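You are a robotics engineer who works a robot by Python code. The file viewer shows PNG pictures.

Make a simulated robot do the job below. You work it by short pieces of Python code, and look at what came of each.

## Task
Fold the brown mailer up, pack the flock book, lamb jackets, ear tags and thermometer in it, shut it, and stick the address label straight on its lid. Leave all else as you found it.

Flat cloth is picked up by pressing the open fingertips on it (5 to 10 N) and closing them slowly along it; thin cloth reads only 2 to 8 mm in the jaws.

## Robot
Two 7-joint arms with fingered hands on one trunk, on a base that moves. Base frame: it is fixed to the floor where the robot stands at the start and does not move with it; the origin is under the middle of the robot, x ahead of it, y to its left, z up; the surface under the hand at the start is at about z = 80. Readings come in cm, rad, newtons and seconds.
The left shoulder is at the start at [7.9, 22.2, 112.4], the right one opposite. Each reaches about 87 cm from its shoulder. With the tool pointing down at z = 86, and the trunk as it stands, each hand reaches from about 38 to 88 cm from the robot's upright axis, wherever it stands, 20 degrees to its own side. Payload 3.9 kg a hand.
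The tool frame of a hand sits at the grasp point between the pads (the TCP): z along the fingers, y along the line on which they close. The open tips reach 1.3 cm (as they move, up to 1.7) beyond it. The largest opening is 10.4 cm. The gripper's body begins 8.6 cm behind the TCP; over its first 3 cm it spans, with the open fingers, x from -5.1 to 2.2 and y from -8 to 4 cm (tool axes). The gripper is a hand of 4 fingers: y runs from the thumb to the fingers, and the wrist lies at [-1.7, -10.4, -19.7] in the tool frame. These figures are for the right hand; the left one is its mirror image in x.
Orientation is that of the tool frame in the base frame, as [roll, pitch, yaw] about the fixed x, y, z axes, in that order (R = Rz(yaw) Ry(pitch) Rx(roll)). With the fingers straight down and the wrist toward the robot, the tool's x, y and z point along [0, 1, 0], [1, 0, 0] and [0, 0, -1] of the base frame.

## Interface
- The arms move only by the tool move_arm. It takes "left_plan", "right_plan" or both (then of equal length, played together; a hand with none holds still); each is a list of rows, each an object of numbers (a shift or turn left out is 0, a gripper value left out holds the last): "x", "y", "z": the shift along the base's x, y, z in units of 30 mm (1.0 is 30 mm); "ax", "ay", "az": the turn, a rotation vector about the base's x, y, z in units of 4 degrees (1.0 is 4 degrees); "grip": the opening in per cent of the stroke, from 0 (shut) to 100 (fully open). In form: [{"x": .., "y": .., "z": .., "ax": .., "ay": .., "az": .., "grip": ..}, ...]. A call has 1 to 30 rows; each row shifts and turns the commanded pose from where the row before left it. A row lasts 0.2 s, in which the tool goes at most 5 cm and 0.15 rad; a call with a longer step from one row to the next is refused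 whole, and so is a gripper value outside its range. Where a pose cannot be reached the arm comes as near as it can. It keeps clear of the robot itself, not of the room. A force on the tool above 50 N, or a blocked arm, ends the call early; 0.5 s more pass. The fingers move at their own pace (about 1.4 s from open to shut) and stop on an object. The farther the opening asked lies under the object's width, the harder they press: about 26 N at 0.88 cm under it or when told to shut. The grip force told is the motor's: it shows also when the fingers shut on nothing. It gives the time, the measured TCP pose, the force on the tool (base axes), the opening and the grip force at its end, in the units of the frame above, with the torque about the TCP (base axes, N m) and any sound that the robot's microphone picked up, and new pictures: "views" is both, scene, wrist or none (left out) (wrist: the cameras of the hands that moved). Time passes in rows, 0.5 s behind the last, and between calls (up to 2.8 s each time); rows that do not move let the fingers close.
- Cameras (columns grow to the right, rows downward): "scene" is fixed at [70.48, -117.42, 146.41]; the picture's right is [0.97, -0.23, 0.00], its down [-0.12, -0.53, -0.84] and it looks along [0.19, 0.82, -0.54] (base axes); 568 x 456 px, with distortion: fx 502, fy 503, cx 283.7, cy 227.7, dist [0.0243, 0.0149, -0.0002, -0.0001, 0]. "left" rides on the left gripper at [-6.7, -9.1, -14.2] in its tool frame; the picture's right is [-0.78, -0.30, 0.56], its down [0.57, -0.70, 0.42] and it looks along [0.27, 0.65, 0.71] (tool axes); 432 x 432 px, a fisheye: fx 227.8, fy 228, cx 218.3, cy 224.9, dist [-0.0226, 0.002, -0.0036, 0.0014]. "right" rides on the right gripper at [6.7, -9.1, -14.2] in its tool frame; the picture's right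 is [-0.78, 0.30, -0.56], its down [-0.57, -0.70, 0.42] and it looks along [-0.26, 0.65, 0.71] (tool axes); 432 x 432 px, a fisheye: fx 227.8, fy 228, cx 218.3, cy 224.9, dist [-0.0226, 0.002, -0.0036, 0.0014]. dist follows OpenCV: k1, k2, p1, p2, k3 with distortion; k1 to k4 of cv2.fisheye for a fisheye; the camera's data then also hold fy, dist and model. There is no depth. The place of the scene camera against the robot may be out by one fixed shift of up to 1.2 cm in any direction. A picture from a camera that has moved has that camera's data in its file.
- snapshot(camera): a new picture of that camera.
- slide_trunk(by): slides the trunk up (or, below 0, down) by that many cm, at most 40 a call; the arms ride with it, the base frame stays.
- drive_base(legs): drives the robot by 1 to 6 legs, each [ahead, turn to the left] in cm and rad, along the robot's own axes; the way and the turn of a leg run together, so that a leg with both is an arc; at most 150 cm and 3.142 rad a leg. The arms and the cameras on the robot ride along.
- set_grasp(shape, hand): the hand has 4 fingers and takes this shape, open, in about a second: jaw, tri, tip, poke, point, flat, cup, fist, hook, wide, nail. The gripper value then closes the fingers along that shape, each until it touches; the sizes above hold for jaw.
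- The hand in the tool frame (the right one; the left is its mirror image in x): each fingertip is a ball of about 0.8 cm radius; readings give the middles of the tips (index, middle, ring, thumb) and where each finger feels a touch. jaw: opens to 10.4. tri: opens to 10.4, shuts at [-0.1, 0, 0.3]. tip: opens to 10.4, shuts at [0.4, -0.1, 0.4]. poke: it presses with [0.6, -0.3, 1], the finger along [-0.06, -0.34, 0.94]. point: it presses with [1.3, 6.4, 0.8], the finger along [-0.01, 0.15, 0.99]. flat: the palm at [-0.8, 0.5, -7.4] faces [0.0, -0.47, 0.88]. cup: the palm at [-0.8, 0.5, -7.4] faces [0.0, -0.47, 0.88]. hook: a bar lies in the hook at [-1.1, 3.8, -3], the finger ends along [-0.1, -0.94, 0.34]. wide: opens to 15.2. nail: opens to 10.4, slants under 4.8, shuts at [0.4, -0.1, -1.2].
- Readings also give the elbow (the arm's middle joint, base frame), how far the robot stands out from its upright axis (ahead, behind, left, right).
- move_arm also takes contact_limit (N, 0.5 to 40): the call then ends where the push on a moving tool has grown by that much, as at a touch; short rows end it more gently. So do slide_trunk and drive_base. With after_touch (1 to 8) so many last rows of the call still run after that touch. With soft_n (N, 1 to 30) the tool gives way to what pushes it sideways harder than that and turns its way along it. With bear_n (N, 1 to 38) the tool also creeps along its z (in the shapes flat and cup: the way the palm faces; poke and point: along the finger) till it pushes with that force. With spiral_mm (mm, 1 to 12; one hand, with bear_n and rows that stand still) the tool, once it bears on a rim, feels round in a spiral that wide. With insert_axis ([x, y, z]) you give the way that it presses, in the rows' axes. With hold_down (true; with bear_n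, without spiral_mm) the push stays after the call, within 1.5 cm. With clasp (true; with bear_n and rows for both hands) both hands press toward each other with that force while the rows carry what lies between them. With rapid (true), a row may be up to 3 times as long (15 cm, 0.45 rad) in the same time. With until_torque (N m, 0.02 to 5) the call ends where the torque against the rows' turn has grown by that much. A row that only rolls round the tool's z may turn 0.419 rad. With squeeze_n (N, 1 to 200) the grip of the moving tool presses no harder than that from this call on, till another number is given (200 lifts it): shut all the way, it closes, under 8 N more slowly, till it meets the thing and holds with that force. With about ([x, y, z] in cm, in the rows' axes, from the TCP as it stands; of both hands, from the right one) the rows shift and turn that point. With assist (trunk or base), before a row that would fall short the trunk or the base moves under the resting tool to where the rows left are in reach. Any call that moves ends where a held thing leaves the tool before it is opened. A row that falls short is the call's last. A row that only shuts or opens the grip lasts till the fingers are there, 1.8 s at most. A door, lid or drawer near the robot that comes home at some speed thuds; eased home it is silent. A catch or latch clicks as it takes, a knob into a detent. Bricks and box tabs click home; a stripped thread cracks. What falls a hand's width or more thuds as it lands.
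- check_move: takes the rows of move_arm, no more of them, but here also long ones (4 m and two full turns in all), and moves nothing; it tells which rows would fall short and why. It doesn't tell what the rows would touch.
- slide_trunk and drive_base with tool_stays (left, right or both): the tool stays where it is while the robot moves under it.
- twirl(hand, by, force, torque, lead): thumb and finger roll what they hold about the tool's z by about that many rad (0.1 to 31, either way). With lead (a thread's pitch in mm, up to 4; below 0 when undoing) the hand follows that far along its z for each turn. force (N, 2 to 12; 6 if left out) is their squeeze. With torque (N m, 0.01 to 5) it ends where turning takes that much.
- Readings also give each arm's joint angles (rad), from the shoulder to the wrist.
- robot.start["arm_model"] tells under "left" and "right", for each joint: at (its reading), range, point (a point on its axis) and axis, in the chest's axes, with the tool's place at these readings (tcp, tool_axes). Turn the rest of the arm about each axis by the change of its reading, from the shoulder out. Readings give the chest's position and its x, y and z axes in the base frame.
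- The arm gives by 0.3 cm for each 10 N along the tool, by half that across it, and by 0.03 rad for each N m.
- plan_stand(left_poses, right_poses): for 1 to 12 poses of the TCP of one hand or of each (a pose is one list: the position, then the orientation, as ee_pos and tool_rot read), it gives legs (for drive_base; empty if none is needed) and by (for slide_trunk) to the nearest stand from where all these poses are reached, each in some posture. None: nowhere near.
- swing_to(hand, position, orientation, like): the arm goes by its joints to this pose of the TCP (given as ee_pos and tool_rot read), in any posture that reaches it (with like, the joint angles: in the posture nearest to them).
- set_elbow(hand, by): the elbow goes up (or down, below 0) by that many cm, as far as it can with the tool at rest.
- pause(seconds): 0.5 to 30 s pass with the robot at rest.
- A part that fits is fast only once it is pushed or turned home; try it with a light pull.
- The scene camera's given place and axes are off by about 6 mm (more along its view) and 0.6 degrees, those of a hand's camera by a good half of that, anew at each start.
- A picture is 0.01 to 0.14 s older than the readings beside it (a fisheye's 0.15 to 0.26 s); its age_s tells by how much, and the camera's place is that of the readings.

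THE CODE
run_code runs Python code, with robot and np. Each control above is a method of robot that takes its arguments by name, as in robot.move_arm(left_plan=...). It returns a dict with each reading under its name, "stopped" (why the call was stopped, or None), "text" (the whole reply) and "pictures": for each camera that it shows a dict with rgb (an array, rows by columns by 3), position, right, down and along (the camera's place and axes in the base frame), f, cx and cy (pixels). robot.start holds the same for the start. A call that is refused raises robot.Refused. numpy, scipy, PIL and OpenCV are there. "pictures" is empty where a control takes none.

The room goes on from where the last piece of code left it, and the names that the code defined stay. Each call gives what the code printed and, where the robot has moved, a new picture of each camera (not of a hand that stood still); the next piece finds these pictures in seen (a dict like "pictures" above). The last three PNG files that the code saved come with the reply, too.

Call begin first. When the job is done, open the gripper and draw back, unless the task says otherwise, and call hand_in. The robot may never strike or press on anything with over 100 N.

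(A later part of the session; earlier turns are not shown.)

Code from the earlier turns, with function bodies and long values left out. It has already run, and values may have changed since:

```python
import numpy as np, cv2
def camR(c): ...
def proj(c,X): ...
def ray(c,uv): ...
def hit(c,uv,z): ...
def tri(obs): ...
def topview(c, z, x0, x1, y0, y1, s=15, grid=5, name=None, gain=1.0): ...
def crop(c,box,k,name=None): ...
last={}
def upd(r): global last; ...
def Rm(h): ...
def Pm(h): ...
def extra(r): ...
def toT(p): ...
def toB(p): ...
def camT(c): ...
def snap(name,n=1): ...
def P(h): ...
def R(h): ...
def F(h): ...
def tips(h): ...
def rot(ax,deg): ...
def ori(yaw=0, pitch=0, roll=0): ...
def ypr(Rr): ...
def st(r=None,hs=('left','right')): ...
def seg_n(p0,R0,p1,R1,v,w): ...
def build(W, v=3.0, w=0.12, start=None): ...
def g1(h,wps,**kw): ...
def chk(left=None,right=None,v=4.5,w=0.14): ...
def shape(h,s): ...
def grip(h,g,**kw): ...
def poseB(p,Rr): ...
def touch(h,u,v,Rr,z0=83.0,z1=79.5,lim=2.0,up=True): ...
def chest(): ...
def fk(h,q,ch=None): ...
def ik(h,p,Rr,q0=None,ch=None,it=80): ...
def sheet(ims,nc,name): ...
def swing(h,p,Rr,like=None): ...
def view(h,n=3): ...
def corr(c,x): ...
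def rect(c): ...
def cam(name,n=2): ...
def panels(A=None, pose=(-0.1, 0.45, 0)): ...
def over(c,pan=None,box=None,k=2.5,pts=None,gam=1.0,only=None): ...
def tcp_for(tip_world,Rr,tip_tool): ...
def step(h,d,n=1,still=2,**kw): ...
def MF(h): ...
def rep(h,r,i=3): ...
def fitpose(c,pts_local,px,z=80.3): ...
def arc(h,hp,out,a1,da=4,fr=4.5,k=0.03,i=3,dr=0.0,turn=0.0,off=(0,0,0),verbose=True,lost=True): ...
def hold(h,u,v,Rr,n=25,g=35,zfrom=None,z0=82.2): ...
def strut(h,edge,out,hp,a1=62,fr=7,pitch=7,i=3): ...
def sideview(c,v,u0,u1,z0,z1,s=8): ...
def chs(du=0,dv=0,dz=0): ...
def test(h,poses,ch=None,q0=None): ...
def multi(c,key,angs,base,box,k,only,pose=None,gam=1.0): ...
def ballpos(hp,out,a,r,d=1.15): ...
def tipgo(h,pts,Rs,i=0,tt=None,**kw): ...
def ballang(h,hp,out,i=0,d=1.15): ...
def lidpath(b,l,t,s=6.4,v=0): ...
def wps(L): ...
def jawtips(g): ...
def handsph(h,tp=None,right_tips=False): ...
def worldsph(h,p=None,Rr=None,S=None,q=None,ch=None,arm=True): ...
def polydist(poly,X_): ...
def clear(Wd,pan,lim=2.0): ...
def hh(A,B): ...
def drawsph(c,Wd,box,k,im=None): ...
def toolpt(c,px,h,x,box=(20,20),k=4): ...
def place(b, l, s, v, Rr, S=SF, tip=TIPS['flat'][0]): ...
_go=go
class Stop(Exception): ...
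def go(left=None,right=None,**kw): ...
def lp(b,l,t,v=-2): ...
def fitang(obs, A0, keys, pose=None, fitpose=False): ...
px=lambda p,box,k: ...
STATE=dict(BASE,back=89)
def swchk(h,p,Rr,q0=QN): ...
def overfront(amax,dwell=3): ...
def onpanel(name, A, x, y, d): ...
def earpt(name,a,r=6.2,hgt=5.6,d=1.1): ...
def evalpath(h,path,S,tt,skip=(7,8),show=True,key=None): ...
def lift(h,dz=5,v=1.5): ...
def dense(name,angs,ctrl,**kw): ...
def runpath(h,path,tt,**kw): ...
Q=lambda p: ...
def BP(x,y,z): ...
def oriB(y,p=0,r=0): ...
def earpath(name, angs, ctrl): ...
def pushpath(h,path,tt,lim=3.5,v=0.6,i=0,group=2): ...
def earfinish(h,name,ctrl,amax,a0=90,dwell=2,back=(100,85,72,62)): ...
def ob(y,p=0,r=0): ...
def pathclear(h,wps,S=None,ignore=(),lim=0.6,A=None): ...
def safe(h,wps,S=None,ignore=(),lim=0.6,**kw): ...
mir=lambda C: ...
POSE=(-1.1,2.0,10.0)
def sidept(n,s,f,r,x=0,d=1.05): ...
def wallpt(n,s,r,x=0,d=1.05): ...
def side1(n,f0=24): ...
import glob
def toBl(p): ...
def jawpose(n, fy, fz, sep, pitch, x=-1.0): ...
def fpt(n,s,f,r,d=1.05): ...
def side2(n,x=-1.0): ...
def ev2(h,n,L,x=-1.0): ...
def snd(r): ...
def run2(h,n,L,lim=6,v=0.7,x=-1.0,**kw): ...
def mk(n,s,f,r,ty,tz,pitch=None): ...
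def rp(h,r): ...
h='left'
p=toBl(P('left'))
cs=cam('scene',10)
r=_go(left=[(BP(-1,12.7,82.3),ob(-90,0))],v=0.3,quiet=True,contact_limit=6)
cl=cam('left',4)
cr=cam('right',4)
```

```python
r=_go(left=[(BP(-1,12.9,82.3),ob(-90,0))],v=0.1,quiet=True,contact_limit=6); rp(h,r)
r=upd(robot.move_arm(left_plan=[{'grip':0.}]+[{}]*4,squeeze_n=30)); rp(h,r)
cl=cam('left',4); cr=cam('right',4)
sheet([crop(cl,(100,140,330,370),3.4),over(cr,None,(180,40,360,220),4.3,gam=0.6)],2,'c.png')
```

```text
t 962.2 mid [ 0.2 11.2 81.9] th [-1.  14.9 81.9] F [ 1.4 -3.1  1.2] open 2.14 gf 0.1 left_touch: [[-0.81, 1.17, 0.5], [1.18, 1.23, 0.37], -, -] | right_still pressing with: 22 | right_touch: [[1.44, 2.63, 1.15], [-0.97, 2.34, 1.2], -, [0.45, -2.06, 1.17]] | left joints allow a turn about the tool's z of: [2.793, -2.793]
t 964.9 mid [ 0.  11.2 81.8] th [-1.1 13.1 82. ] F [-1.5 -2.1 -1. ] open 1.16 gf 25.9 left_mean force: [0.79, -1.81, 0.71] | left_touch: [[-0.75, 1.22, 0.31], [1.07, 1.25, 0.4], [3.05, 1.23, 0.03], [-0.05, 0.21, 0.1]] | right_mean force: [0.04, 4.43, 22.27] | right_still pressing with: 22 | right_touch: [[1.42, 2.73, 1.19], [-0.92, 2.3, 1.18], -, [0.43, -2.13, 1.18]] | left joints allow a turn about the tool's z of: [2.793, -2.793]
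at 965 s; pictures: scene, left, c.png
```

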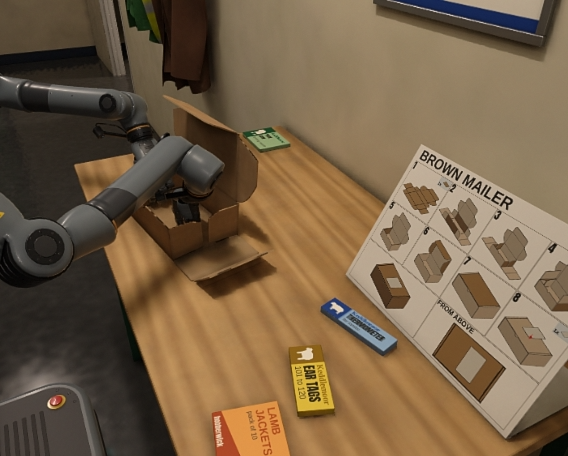

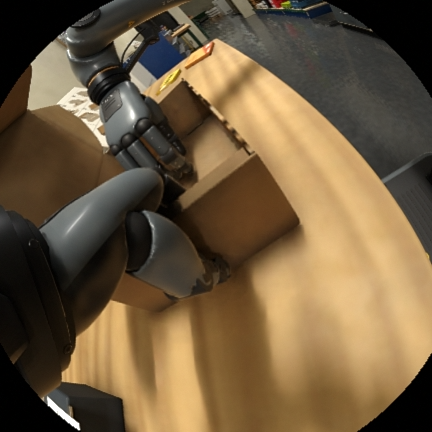

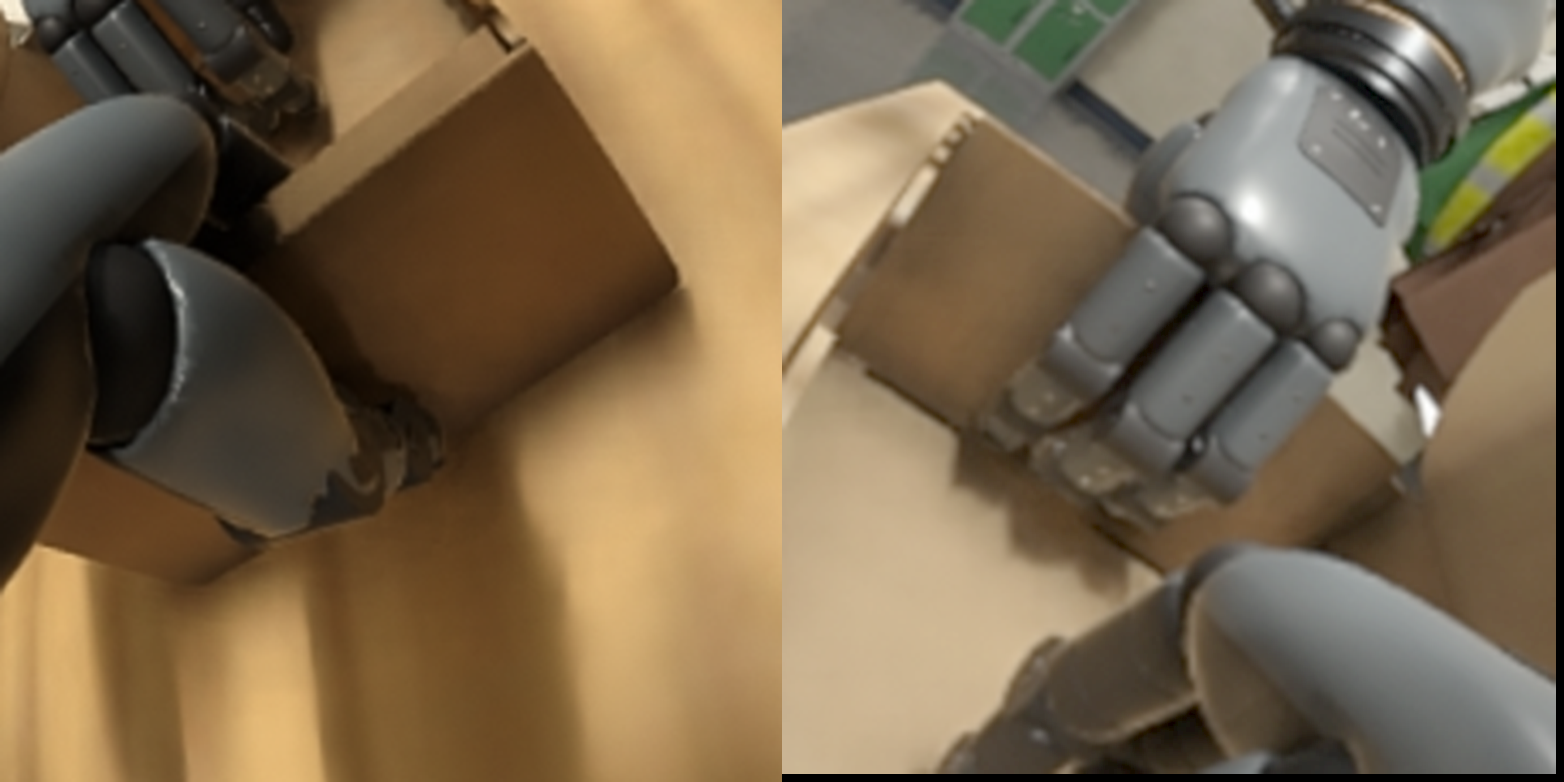

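```python
r=upd(robot.move_arm(left_plan=[{'grip':17.}]+[{}]*2)); rp(h,r)
r=_go(left=[(BP(-1,12.8,82.3),ob(-90,0))],v=0.2,quiet=True,contact_limit=6); rp(h,r)
r=_go(left=[(BP(-1,12.8,81.4),ob(-90,0))],v=0.1,quiet=True,contact_limit=8); rp(h,r); print(toBl(P(h)),last['left_wrist_torque'])
cl=cam('left',4); cr=cam('right',4)
sheet([crop(cl,(100,100,330,330),3.4),over(cr,None,(180,40,360,220),4.3,gam=0.6)],2,'c.png')
```

```text
t 966.0 mid [ 0.2 10.8 81.8] th [-1.  13.4 82.2] F [ 0.3 -1.6 -0.4] open 1.68 gf 0.1 left_mean force: [0.32, -1.51, -0.26] | left_touch: [[-0.87, 1.28, 0.41], [1.1, 1.32, 0.43], -, -] | right_mean force: [0.1, 4.34, 21.95] | right_still pressing with: 22 | right_touch: [[1.4, 2.56, 1.27], [-1.02, 2.33, 1.2], -, [0.55, -2.09, 1.24]] | left joints allow a turn about the tool's z of: [2.793, -2.793]
t 966.8 mid [ 0.1 10.8 81.9] th [-1.  13.4 82.2] F [ 0.4 -0.1  0. ] open 1.87 gf 0.0 left_touch: [[-0.87, 1.35, 0.39], [1.1, 1.34, 0.24], -, -] | right_still pressing with: 22 | right_touch: [[1.42, 2.74, 1.2], [-0.99, 2.3, 1.29], -, [0.46, -2.08, 1.18]] | left joints allow a turn about the tool's z of: [2.793, -2.793]
t 969.0 mid [ 0.1 10.9 81.1] th [-0.9 13.3 81.3] F [-0.3 -3.2  1.8] open 1.29 gf 0.0 left_touch: [[-0.81, 0.96, 0.39], [1.12, 1.05, 0.3], [3.06, 1.03, 0.03], [0.13, 0.11, 0.15]] | right_still pressing with: 22 | right_touch: [[1.44, 2.66, 1.21], [-0.98, 2.29, 1.16], -, [0.55, -2.11, 1.26]] | left joints allow a turn about the tool's z of: [2.793, -2.618]
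[-0.98 12.68 81.56] [0.01, -0.09, -0.07]
at 969 s; pictures: scene, left, c.png
```

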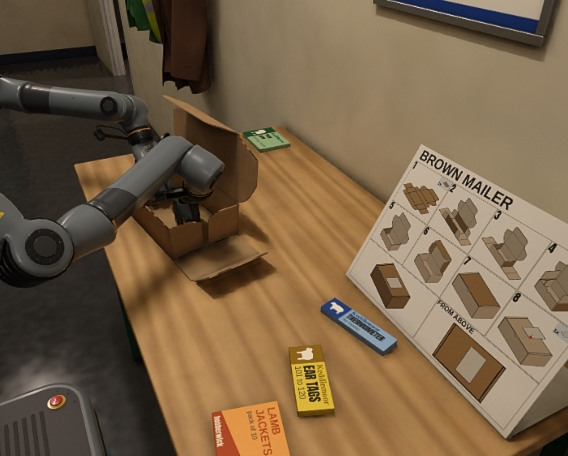

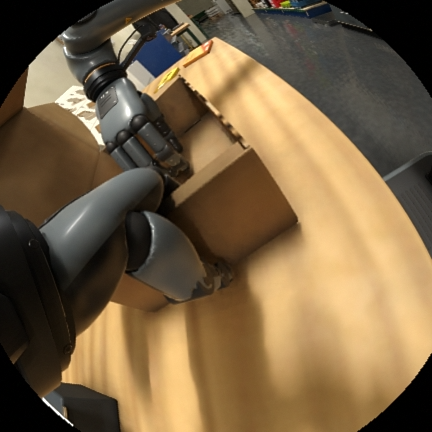

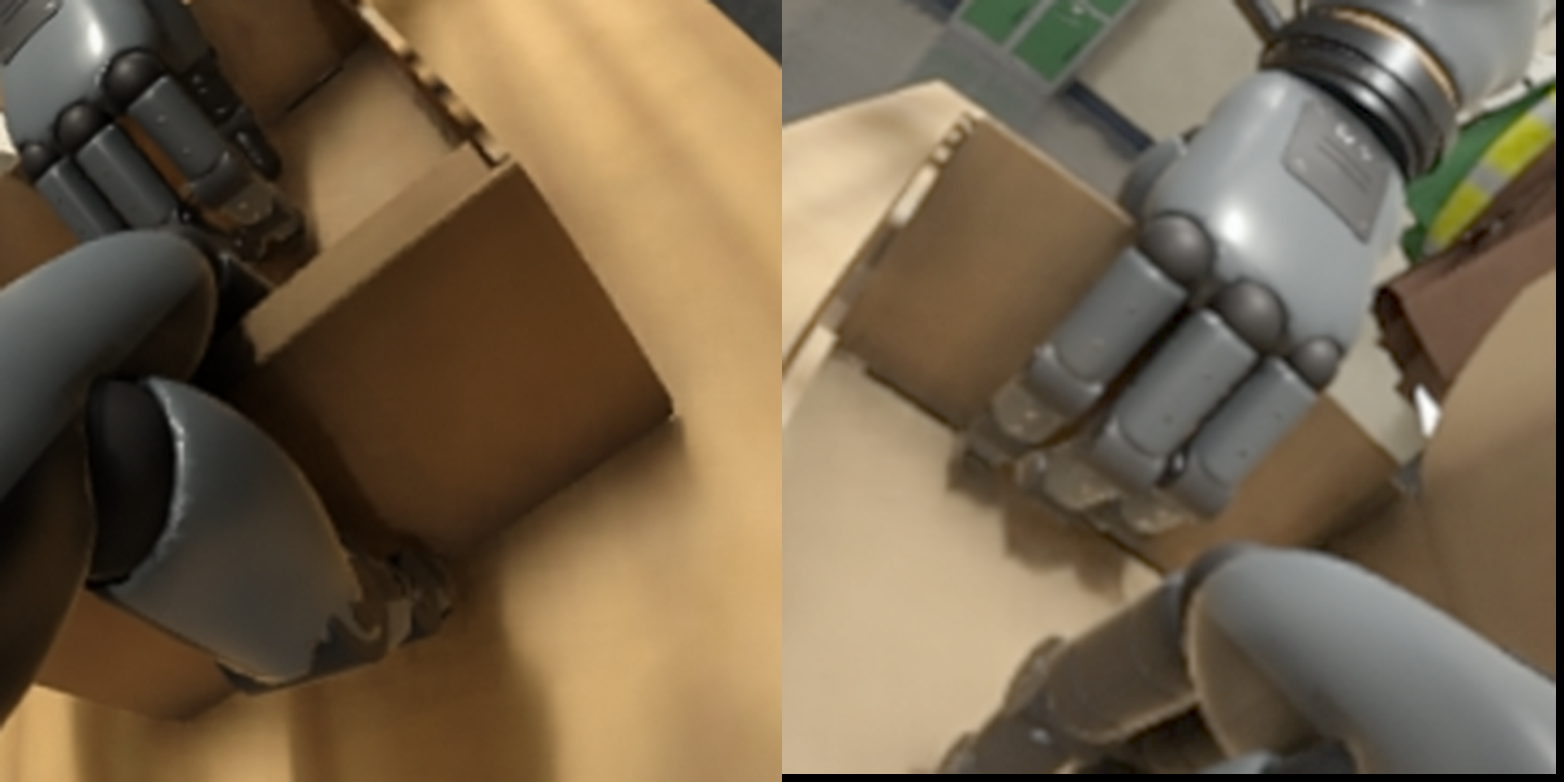

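```python
r=_go(left=[(BP(-1,12.7,82.9),ob(-90,0),22)],v=0.4,quiet=True); rp(h,r)
for g,y in ((32,13.2),(42,13.7),(50,14.1)):
    r=_go(left=[(BP(-1,y,82.9),ob(-90,0),g),None],v=0.4,quiet=True); rp(h,r)
print(last['left_fingertips'])
```

```text
t 970.4 mid [ 0.  10.9 82.4] th [-1.1 13.6 82.7] F [ 0.7 -2.2 -0.7] open 1.84 gf 0.1 left_touch: [[-0.8, 1.0, 0.27], -, -, -] | right_still pressing with: 22 | right_touch: [[1.36, 2.75, 1.15], [-1.0, 2.41, 1.16], -, [0.51, -2.1, 1.19]] | left joints allow a turn about the tool's z of: [2.793, -2.793]
t 971.4 mid [ 0.1 10.8 82.5] th [-1.  15.7 82.7] F [ 0.9 -1.8 -0.1] open 3.36 gf 0.0 left_touch: [[-0.93, 1.79, 0.38], [1.15, 1.85, 0.4], [3.25, 1.79, 0.09], -] | right_still pressing with: 22 | right_touch: [[1.37, 2.65, 1.2], [-0.94, 2.32, 1.16], -, [0.49, -2.03, 1.2]] | left joints allow a turn about the tool's z of: [2.793, -2.793]
t 972.4 mid [ 0.2 10.8 82.7] th [-0.9 17.  82.6] F [ 0.1 -1.6  0.2] open 4.51 gf 0.1 left_touch: [[-0.94, 2.36, 0.36], [1.09, 2.23, 0.44], [3.25, 2.34, 0.08], -] | right_still pressing with: 22 | right_touch: [[1.39, 2.71, 1.16], [-1.06, 2.26, 1.17], -, [0.48, -2.01, 1.17]] | left joints allow a turn about the tool's z of: [2.793, -2.793]
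t 973.3 mid [-0.  10.5 82.5] th [-1.  17.6 82.6] F [ 0.3 -0.7  0.8] open 5.34 gf 0.1 left_touch: [-, [1.11, 2.85, 0.46], [3.3, 2.82, 0.1], -] | right_still pressing with: 22 | right_touch: [[1.32, 2.73, 1.15], [-0.96, 2.4, 1.19], -, [0.53, -2.12, 1.2]] | left joints allow a turn about the tool's z of: [2.793, -2.793]
[[-1.05, 3.56, 0.42], [1.12, 3.52, 0.36], [3.37, 3.48, 0.05], [0.11, -3.57, 0.31]]
at 973 s; pictures: scene, left
```

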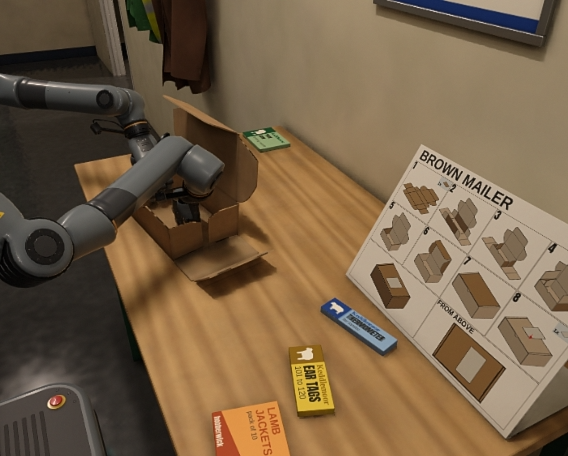

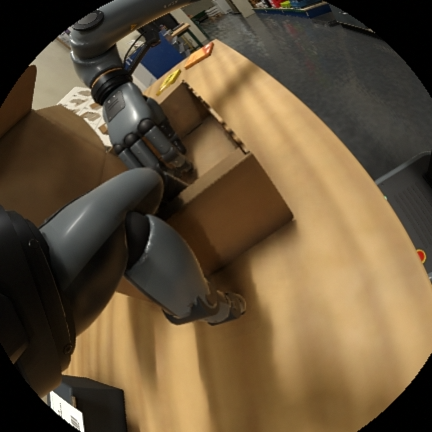

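```python
r=_go(left=[(BP(-1,14.65,82.9),ob(-90,0))],v=0.15,quiet=True,contact_limit=5); rp(h,r)
r=_go(left=[(BP(-1,14.65,81.6),ob(-90,0))],v=0.1,quiet=True,contact_limit=10); rp(h,r); print(toBl(P(h)),last['left_wrist_torque'])
cl=cam('left',4); cr=cam('right',4)
sheet([crop(cl,(100,100,330,330),3.4),over(cr,None,(180,40,360,220),4.3,gam=0.6)],2,'c.png')
```

```text
t 974.8 mid [ 0.1 11.  82.5] th [-0.9 18.  82.6] F [-0.7 -4.5 -0.3] open 5.23 gf 0.0 left_touch: [[-1.27, 2.64, -5.77], [1.11, 2.71, 0.39], [3.27, 2.59, 0.05], -] | right_still pressing with: 22 | right_touch: [[1.35, 2.65, 1.21], [-1.04, 2.28, 1.23], -, [0.48, -2.11, 1.25]] | left joints allow a turn about the tool's z of: [2.793, -2.793]
t 978.1 mid [ 0.3 10.8 82. ] th [-0.7 17.9 82.1] F [-1.  -2.8  1.4] open 5.16 gf 0.1 left_touch: [[-1.2, 2.49, -6.32], [1.08, 2.59, 0.44], -, -] | right_still pressing with: 22 | right_touch: [[1.51, 2.66, 1.14], [-1.06, 2.25, 1.14], -, [0.5, -2.08, 1.18]] | left joints allow a turn about the tool's z of: [2.793, -2.793] | stopped in row 14 (left hand): the force on the tool changed by as much as was asked; the commanded pose now lies on the row's line, as far along as the tool got
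[-0.85 14.31 82.36] [0.05, 0.0, -0.03]
at 978 s; pictures: scene, left, c.png
```

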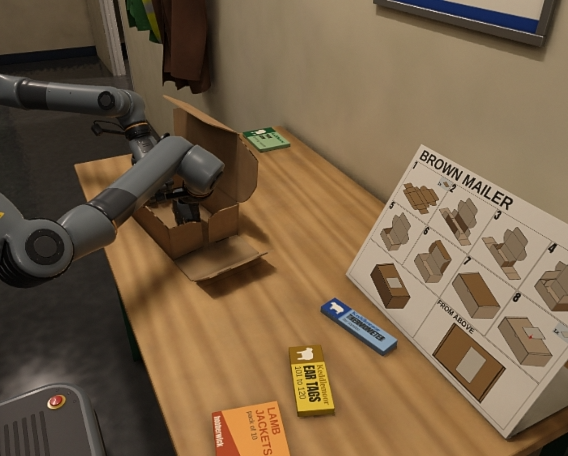

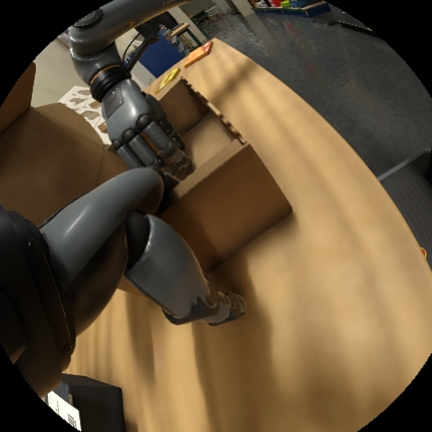

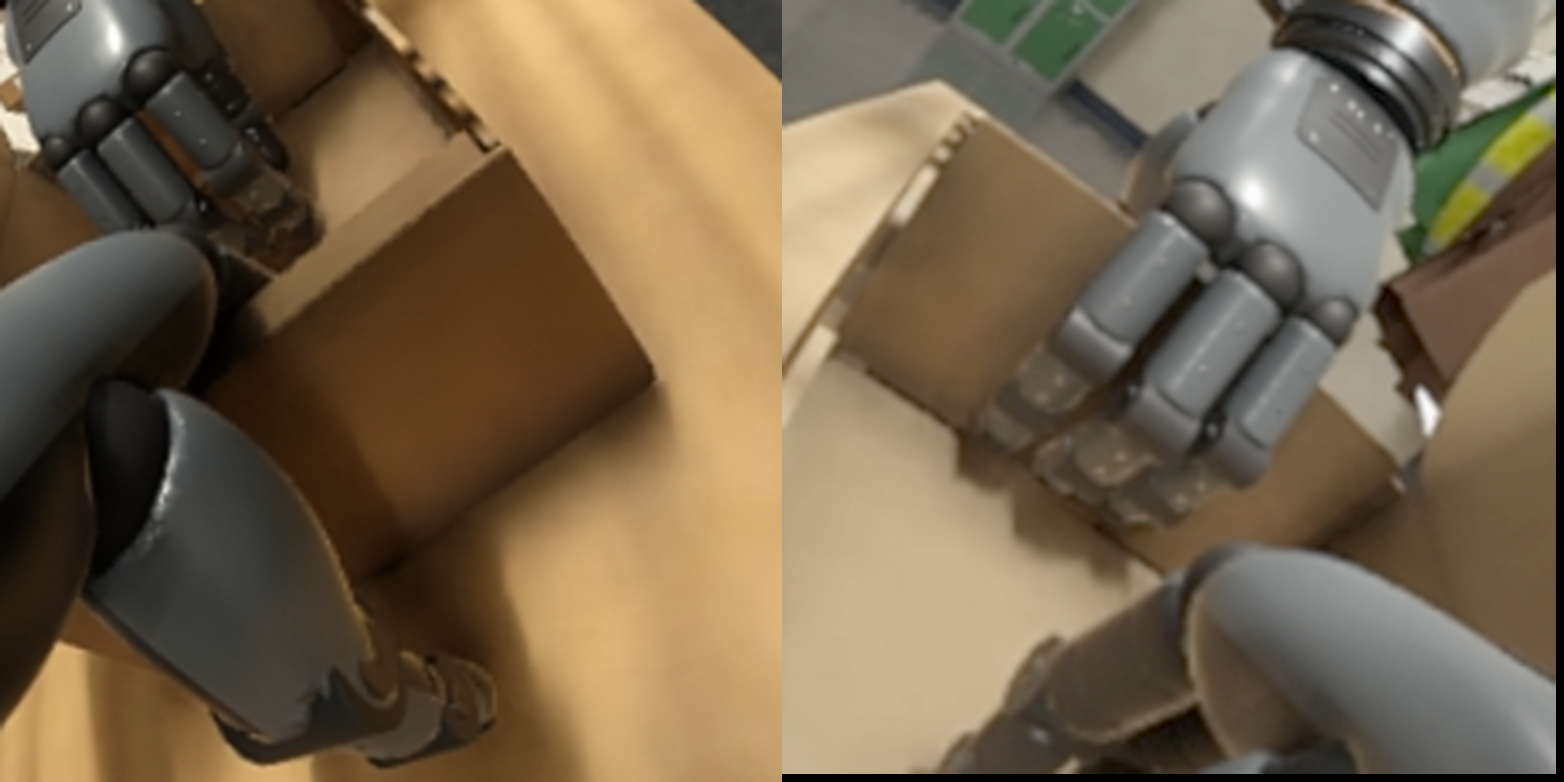

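```python
r=_go(left=[(BP(-1,13.6,82.7),ob(-90,0),33),None],v=0.3,quiet=True); rp(h,r)
r=upd(robot.move_arm(left_plan=[{}]*14,bear_n=15)); rp(h,r); print(toBl(P(h)),last['left_wrist_torque'])
cl=cam('left',4); cr=cam('right',4)
sheet([crop(cl,(100,100,330,330),3.4),over(cr,None,(180,40,360,220),4.3,gam=0.6)],2,'c.png')
```

```text
t 979.3 mid [-0.1 11.1 82.3] th [-1.3 14.1 82.7] F [ 0.8 -5.9 -2.5] open 3.22 gf 0.0 left_touch: [[-0.88, 1.85, 0.3], [1.08, 1.75, 0.23], -, -] | right_still pressing with: 22 | right_touch: [[1.37, 2.7, 1.21], [-0.99, 2.32, 1.16], -, [0.48, -2.11, 1.19]] | left joints allow a turn about the tool's z of: [2.793, -2.793]
t 982.4 mid [ 0.  11.  81.2] th [-1.1 16.1 81.2] F [ 0.7 -0.9 14.9] open 3.43 gf 0.0 left_mean force: [-0.11, -1.36, 12.07] | left_touch: [[-1.34, 2.46, 1.22], [1.05, 2.22, 1.24], -, -] | right_mean force: [1.44, 4.67, 21.74] | right_still pressing with: 22 | right_touch: [[1.42, 2.61, 1.27], [-0.89, 2.3, 1.17], -, [0.48, -2.09, 1.21]] | left joints allow a turn about the tool's z of: [2.793, -2.618]
[-1.11 13.49 81.62] [-0.44, -0.04, -0.04]
at 982 s; pictures: scene, left, c.png
```

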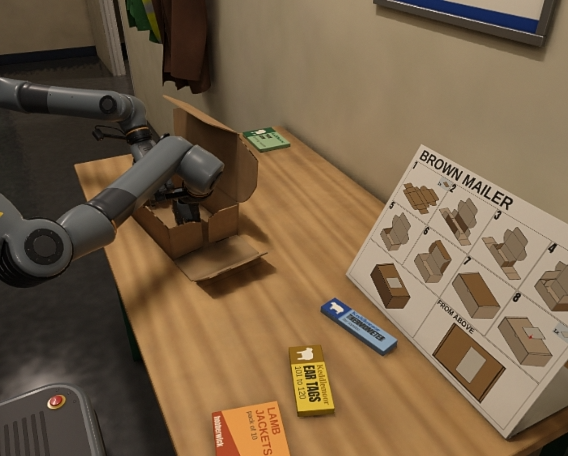

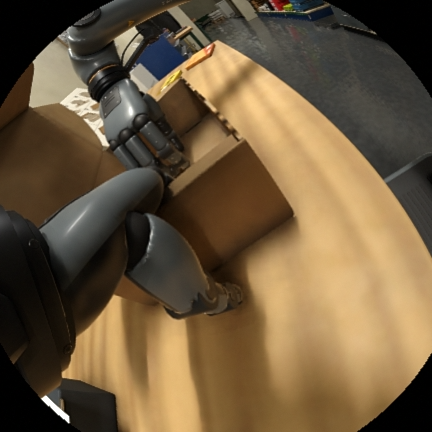

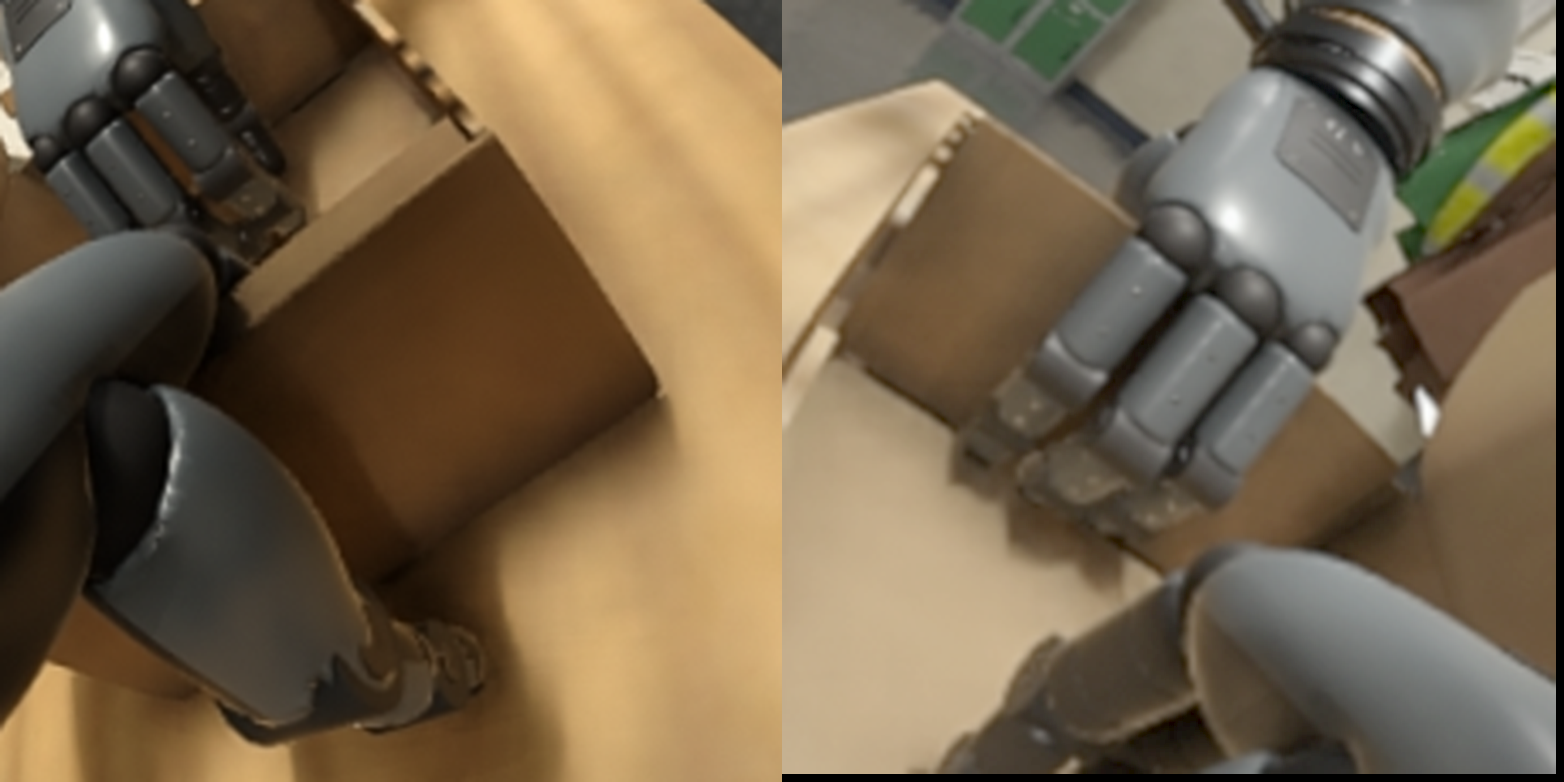

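```python
r=_go(left=[(BP(-1,13.5,82.9),ob(-90,0))],v=0.4,quiet=True); rp(h,r)
r=_go(left=[(BP(-1,14.3,82.9),ob(-90,0),47),None],v=0.25,quiet=True); rp(h,r)
r=_go(left=[(BP(-1,14.35,82.8),ob(-90,0)),None],v=0.25,quiet=True); rp(h,r)
r=upd(robot.move_arm(left_plan=[{}]*14,bear_n=20)); rp(h,r); print(toBl(P(h)),last['left_wrist_torque'])
cl=cam('left',4); cr=cam('right',4)
sheet([crop(cl,(100,100,330,330),3.4),over(cr,None,(180,40,360,220),4.3,gam=0.6)],2,'c.png')
```

```text
t 983.7 mid [ 0.  10.9 81.5] th [-1.  16.1 81.7] F [-0.1 -3.5 -2.2] open 3.36 gf 0.1 left_touch: [[-0.89, 1.93, 0.49], [1.12, 1.97, 0.49], [3.2, 2.04, 0.05], -] | right_still pressing with: 22 | right_touch: [[1.45, 2.64, 1.17], [-1.03, 2.38, 1.27], -, [0.51, -2.07, 1.15]] | left joints allow a turn about the tool's z of: [2.793, -2.793]
t 985.4 mid [ 0.2 11.  82.6] th [-0.9 17.6 82.7] F [ 1.2 -3.2 -2. ] open 4.95 gf 0.2 left_touch: [[-0.94, 2.7, 0.41], [1.09, 2.6, 0.44], [3.17, 2.56, -0.07], -] | right_still pressing with: 22 | right_touch: [[1.47, 2.74, 1.15], [-0.97, 2.32, 1.21], -, [0.47, -2.03, 1.2]] | left joints allow a turn about the tool's z of: [2.793, -2.793]
t 986.3 mid [ 0.2 10.9 82.6] th [-1.  17.6 82.6] F [ 2.6 -4.6 -0.1] open 4.93 gf 0.1 left_touch: [[-1.04, 2.62, 0.39], [1.09, 2.58, 0.44], [3.33, 2.56, -0.01], -] | right_still pressing with: 22 | right_touch: [[1.42, 2.66, 1.18], [-0.95, 2.25, 1.14], -, [0.51, -2.14, 1.15]] | left joints allow a turn about the tool's z of: [2.793, -2.793]
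t 989.2 mid [ 0.2 10.7 81.2] th [-0.9 17.3 81.3] F [ 0.  -7.  18.5] open 4.87 gf 0.0 left_mean force: [1.53, -5.54, 14.33] | left_touch: [[-1.39, 3.25, 1.16], -, [3.36, 2.41, -7.11], -] | right_mean force: [1.23, 5.32, 21.37] | right_still pressing with: 22 | right_touch: [[1.34, 2.73, 1.26], [-0.76, 2.32, 1.21], -, [0.47, -2.07, 1.16]] | left joints allow a turn about the tool's z of: [2.793, -2.618]
[-0.92 13.95 81.63] [0.02, 0.14, 0.04]
at 989 s; pictures: scene, left, c.png
```

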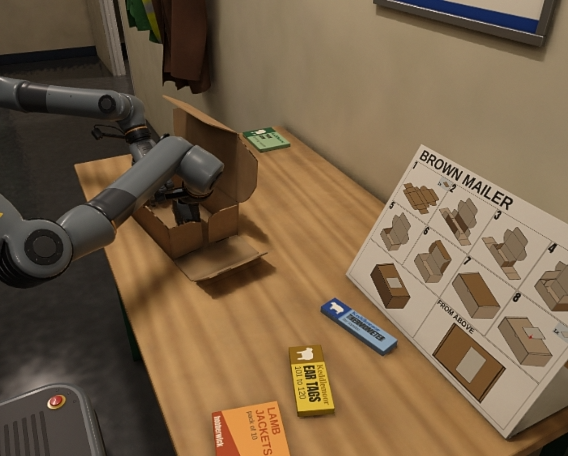

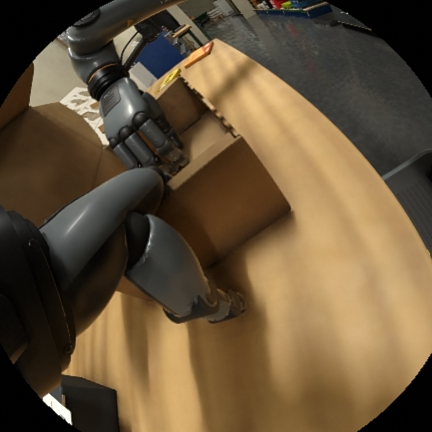

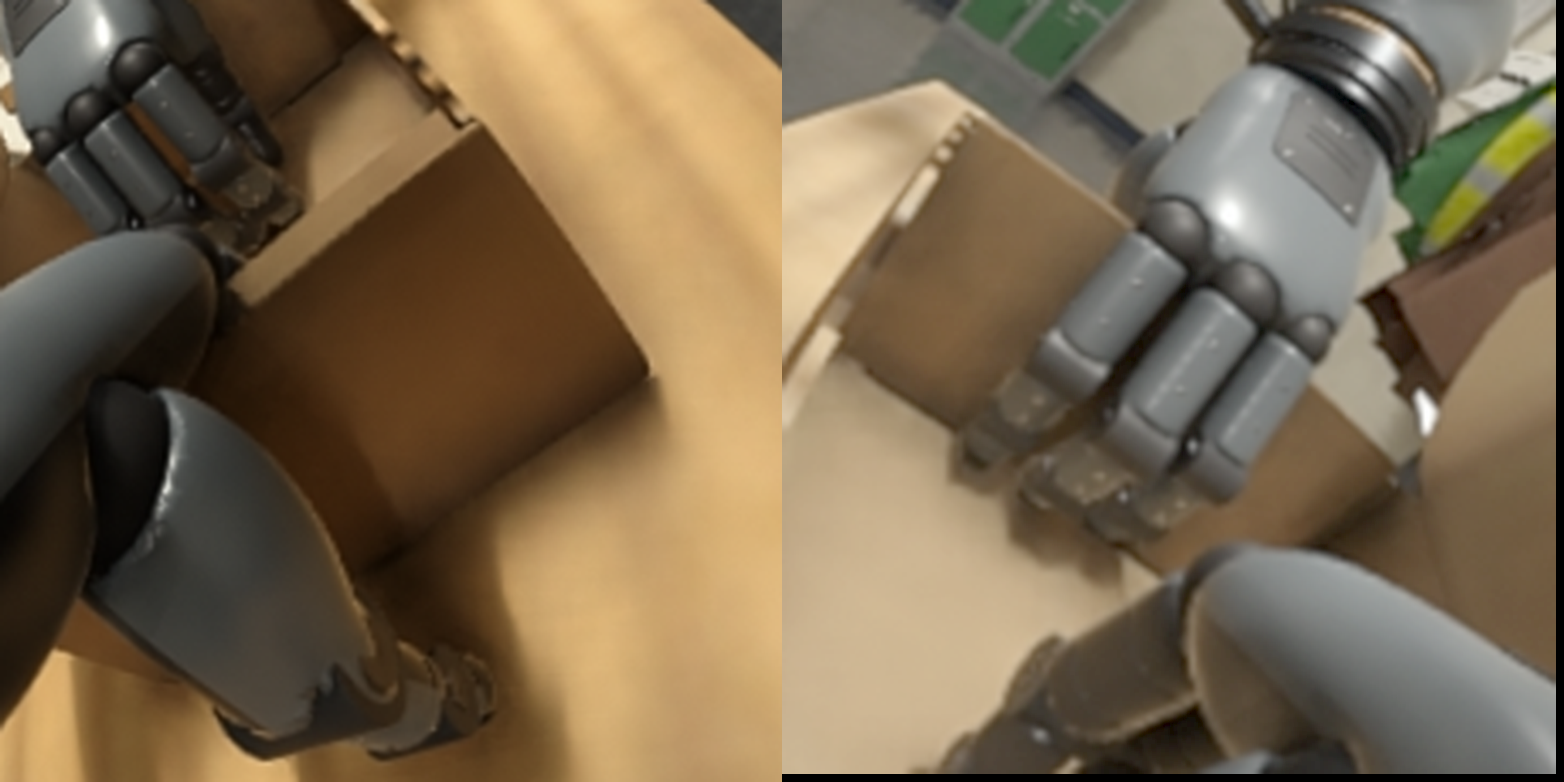

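```python
print(r['text'])
r=_go(left=[(BP(-1,13.9,82.9),ob(-90,0))],v=0.4,quiet=True); rp(h,r)
r=_go(left=[(BP(-1,13.1,83.0),ob(-90,0)),None],v=0.3,quiet=True); rp(h,r)
cl=cam('left',4); cr=cam('right',4)
sheet([crop(cl,(100,100,330,330),3.4),over(cr,None,(180,40,360,220),4.3,gam=0.6)],2,'c.png')
```

```text
time: 989.2
left_ee_pos: [63.56, -0.38, 81.63]
left_tool_rot: [3.131, -0.009, 0.412]
left_contact_force: [2.8, -6.4, 18.5]
left_mean force: [1.53, -5.54, 14.33]
left_wrist_torque: [0.02, 0.14, 0.04]
left_opening: 4.87
left_gripper_force: 0.0
left_shape: jaw
left_fingertips: [[-0.97, 3.15, 0.42], [1.13, 3.25, 0.44], [3.23, 3.33, 0.03], [-0.01, -3.31, 0.3]]
left_touch: [[-1.39, 3.25, 1.16], -, [3.36, 2.41, -7.11], -]
left_joint angles: [0.401, 0.824, -0.677, 1.77, 1.356, -1.068, -0.838]
left_elbow: [26.76, 17.77, 106.1]
right_ee_pos: [71.63, -18.25, 81.43]
right_tool_rot: [3.129, 0.006, -2.906]
right_contact_force: [1.6, 6.1, 22.1]
right_mean force: [1.23, 5.32, 21.37]
right_still pressing with: 22
right_wrist_torque: [0.02, 0.17, -0.06]
right_opening: 3.51
right_gripper_force: 0.0
right_shape: jaw
right_fingertips: [[0.89, 2.52, 0.37], [-1.07, 2.64, 0.25], [-3.15, 2.72, 0.08], [0.11, -1.79, 0.07]]
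right_touch: [[1.34, 2.73, 1.26], [-0.76, 2.32, 1.21], -, [0.47, -2.07, 1.16]]
right_joint angles: [0.483, 0.403, -0.559, 1.527, 1.119, -1.304, -0.942]
right_elbow: [48.84, -50.73, 101.62]
left joints allow a turn about the tool's z of: [2.793, -2.618]
trunk travel left (down, up): [-69.5, 24.5]
robot x, y, heading: [17.98, -27.34, 0.264]
stands out: [60.0, 24.2, 49.3, 38.7]
chest position: [17.93, -27.3, 124.2]
chest axes: [[0.966, 0.2585, 0.004], [-0.2585, 0.966, 0.0007], [-0.0036, -0.0017, 1.0]]
t 990.5 mid [-0.  11.  81.4] th [-1.1 17.6 81.5] F [-0.5 -6.6 -0.4] open 4.97 gf 0.0 left_touch: [[-1.17, 2.35, -6.94], [1.15, 2.64, 0.43], [3.45, 2.36, -6.99], -] | right_still pressing with: 22 | right_touch: [[1.43, 2.69, 1.24], [-1.01, 2.34, 1.2], -, [0.52, -2.09, 1.19]] | left joints allow a turn about the tool's z of: [2.793, -2.793]
t 992.2 mid [ 0.  10.  82.5] th [-1.1 16.5 82.5] F [-0.7  0.5  0.3] open 4.86 gf 0.0 left_touch: [[-0.95, 2.51, 0.57], -, -, -] | right_still pressing with: 22 | right_touch: [[1.38, 2.54, 1.26], [-0.95, 2.29, 1.15], -, [0.47, -2.09, 1.23]] | left joints allow a turn about the tool's z of: [2.793, -2.793]
at 992 s; pictures: scene, left, c.png
```

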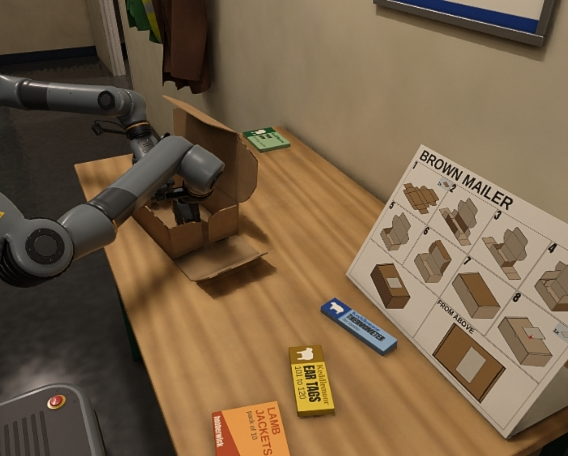

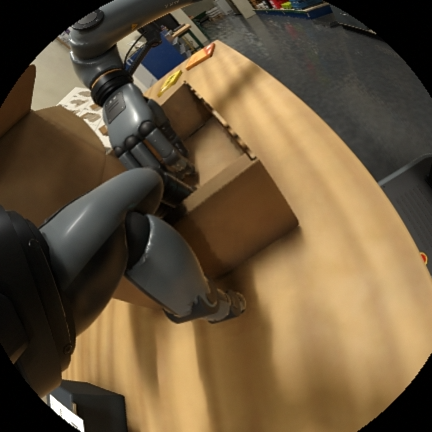

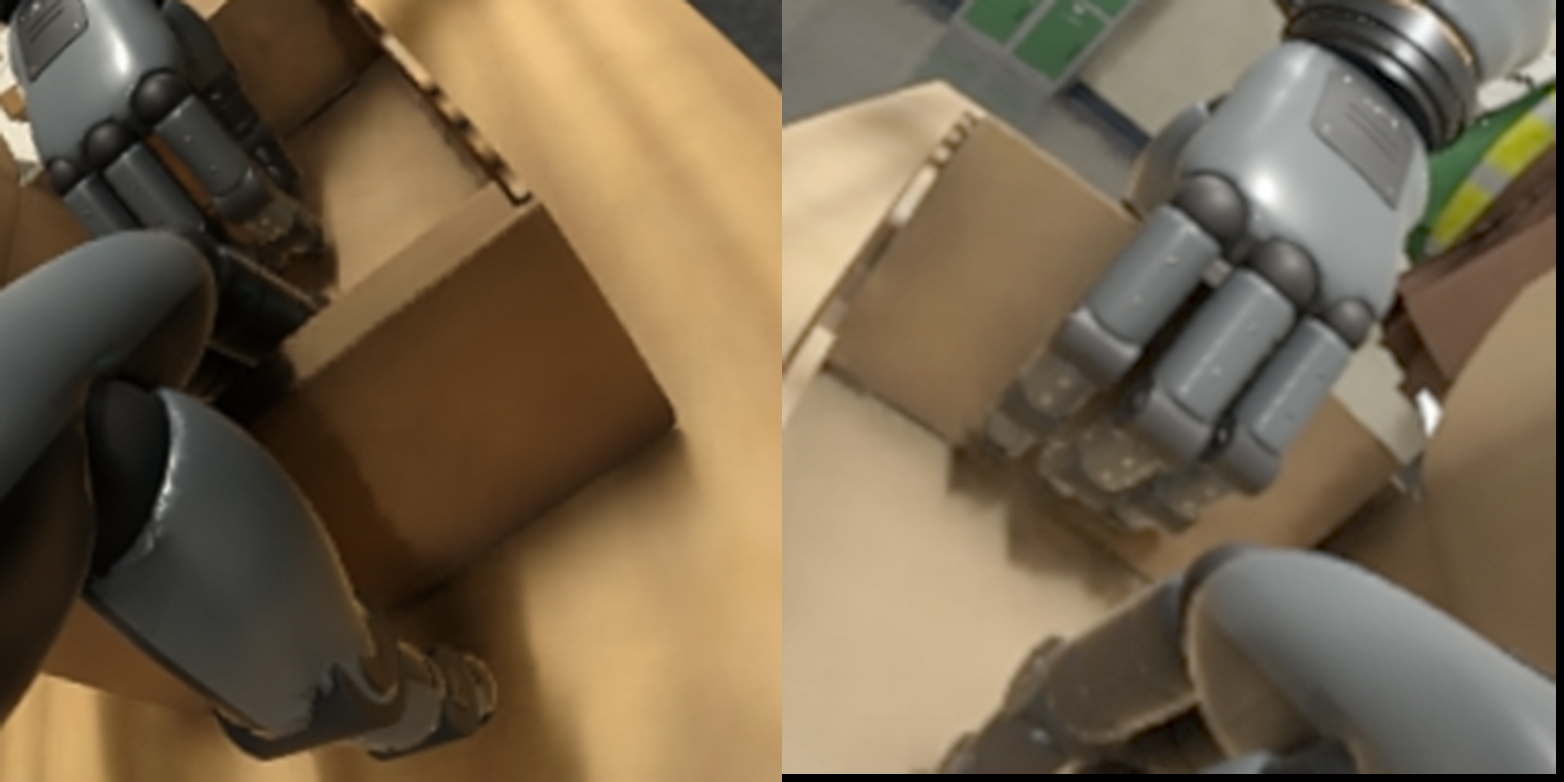

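```python
r=_go(left=[(BP(-1,12.2,84.5),ob(-90,0),55)],v=0.8,quiet=True); rp(h,r)
r=_go(left=[(BP(-1,12.2,92),ob(-90,0),55)],v=1.2,quiet=True); rp(h,r)
cl=cam('left',4); cr=cam('right',4)
sheet([crop(cl,(100,170,330,400),3.4),over(cr,panels(dict(STATE,sL=90,rL=160),POSE),(180,40,360,220),4.3,gam=0.6,only=['rL'])],2,'c.png')
```

```text
t 993.3 mid [ 0.1  8.4 84.2] th [-1.  15.9 84.2] F [ 0.6 -0.8  0.7] open 5.68 gf 0.0 right_still pressing with: 22 | right_touch: [[1.4, 2.61, 1.25], [-1.03, 2.32, 1.2], -, [0.53, -2.13, 1.17]] | left joints allow a turn about the tool's z of: [2.793, -2.793]
t 995.3 mid [ 0.1  8.4 91.8] th [-1.1 15.9 91.8] F [ 0.1  1.  -0.5] open 5.68 gf 0.1 right_still pressing with: 22 | right_touch: [[1.4, 2.56, 1.16], [-1.0, 2.28, 1.21], -, [0.44, -2.13, 1.18]] | left joints allow a turn about the tool's z of: [2.793, -2.269]
at 995 s; pictures: scene, left, c.png
```

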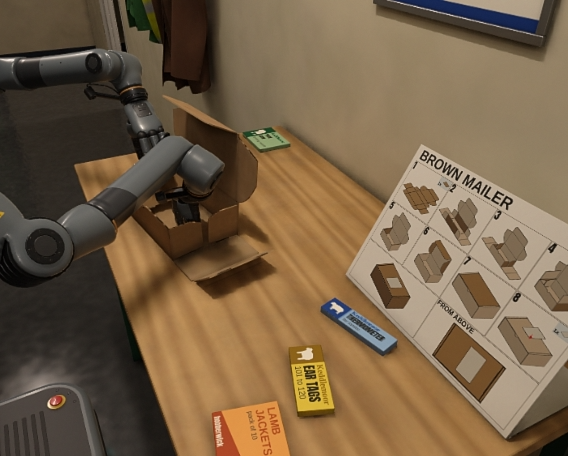

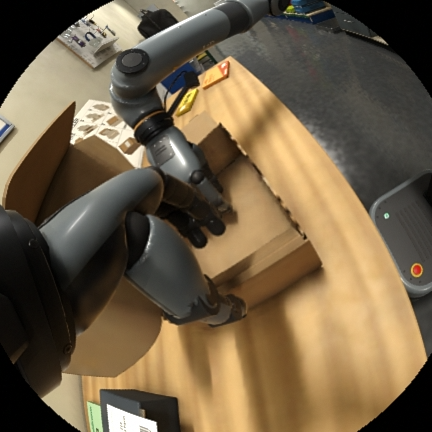

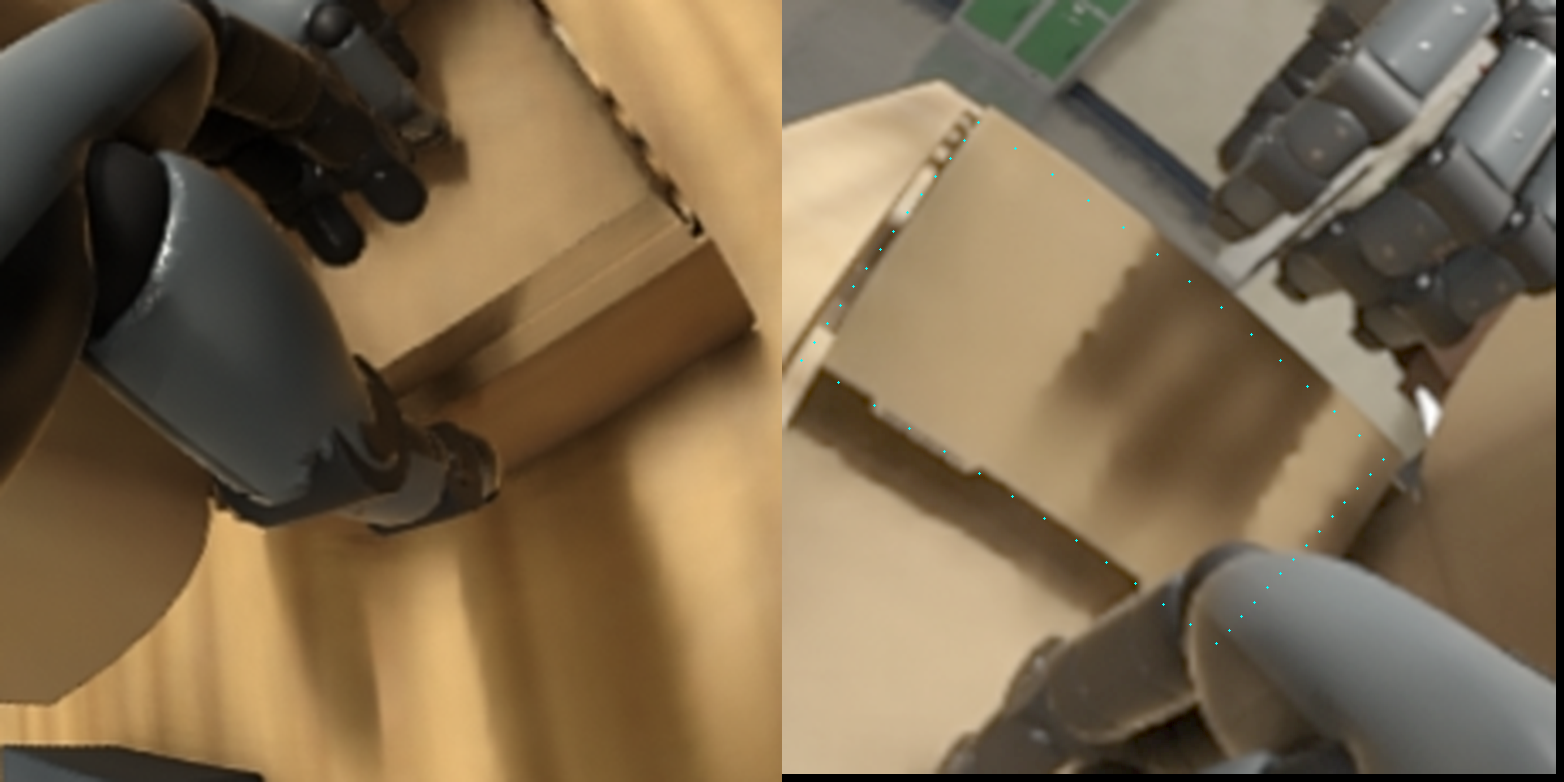

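```python
STATE.update(sL=88,rL=155)
r=_go(left=[(BP(-1,13.2,93),ob(-90,0))],v=1.2,quiet=True)
shape('left','tip'); print(last['left_fingertips'])
r=grip('left',50); print(last['left_fingertips'])
r=_go(left=[(BP(-1.2,12.6,90),ob(-90,0))],v=1.0,quiet=True); rp(h,r)
r=_go(left=[(BP(-1.2,12.6,86.9),ob(-90,0))],v=0.5,quiet=True,contact_limit=4); rp(h,r)
print(np.array([toBl(t) for t in tips('left')]))
cl=cam('left',4); cr=cam('right',4)
sheet([crop(cl,(100,140,330,370),3.4),over(cr,None,(200,10,400,210),3.9,gam=0.6)],2,'c.png')
```

```text
[[-1.2, 5.81, 0.26], [1.2, -0.38, -4.22], [2.99, -0.66, -5.15], [-0.05, -6.01, 0.16]]
[[-1.0, 3.24, 0.42], [1.01, -0.25, -4.54], [3.02, -0.7, -5.34], [-0.05, -3.39, 0.29]]
t 999.9 mid [ 0.1 13.  94.6] th [-1.  16.2 89.8] F [ 1.1 -0.5  0.3] open 5.05 gf 0.0 right_still pressing with: 22 | right_touch: [[1.38, 2.63, 1.15], [-1.04, 2.27, 1.2], -, [0.48, -2.11, 1.2]] | left joints allow a turn about the tool's z of: [2.793, -2.618]
t 1001.6 mid [-0.1 12.8 91.4] th [-1.2 15.9 86.6] F [0.  0.1 0. ] open 5.11 gf 0.1 right_still pressing with: 22 | right_touch: [[1.37, 2.59, 1.15], [-1.05, 2.25, 1.18], -, [0.47, -2.08, 1.18]] | left joints allow a turn about the tool's z of: [2.793, -2.618]
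[[-2.21  9.27 86.51]
 [-0.15 12.78 91.43]
 [ 1.86 13.23 92.23]
 [-1.21 15.93 86.61]]
at 1002 s; pictures: scene, left, c.png
```

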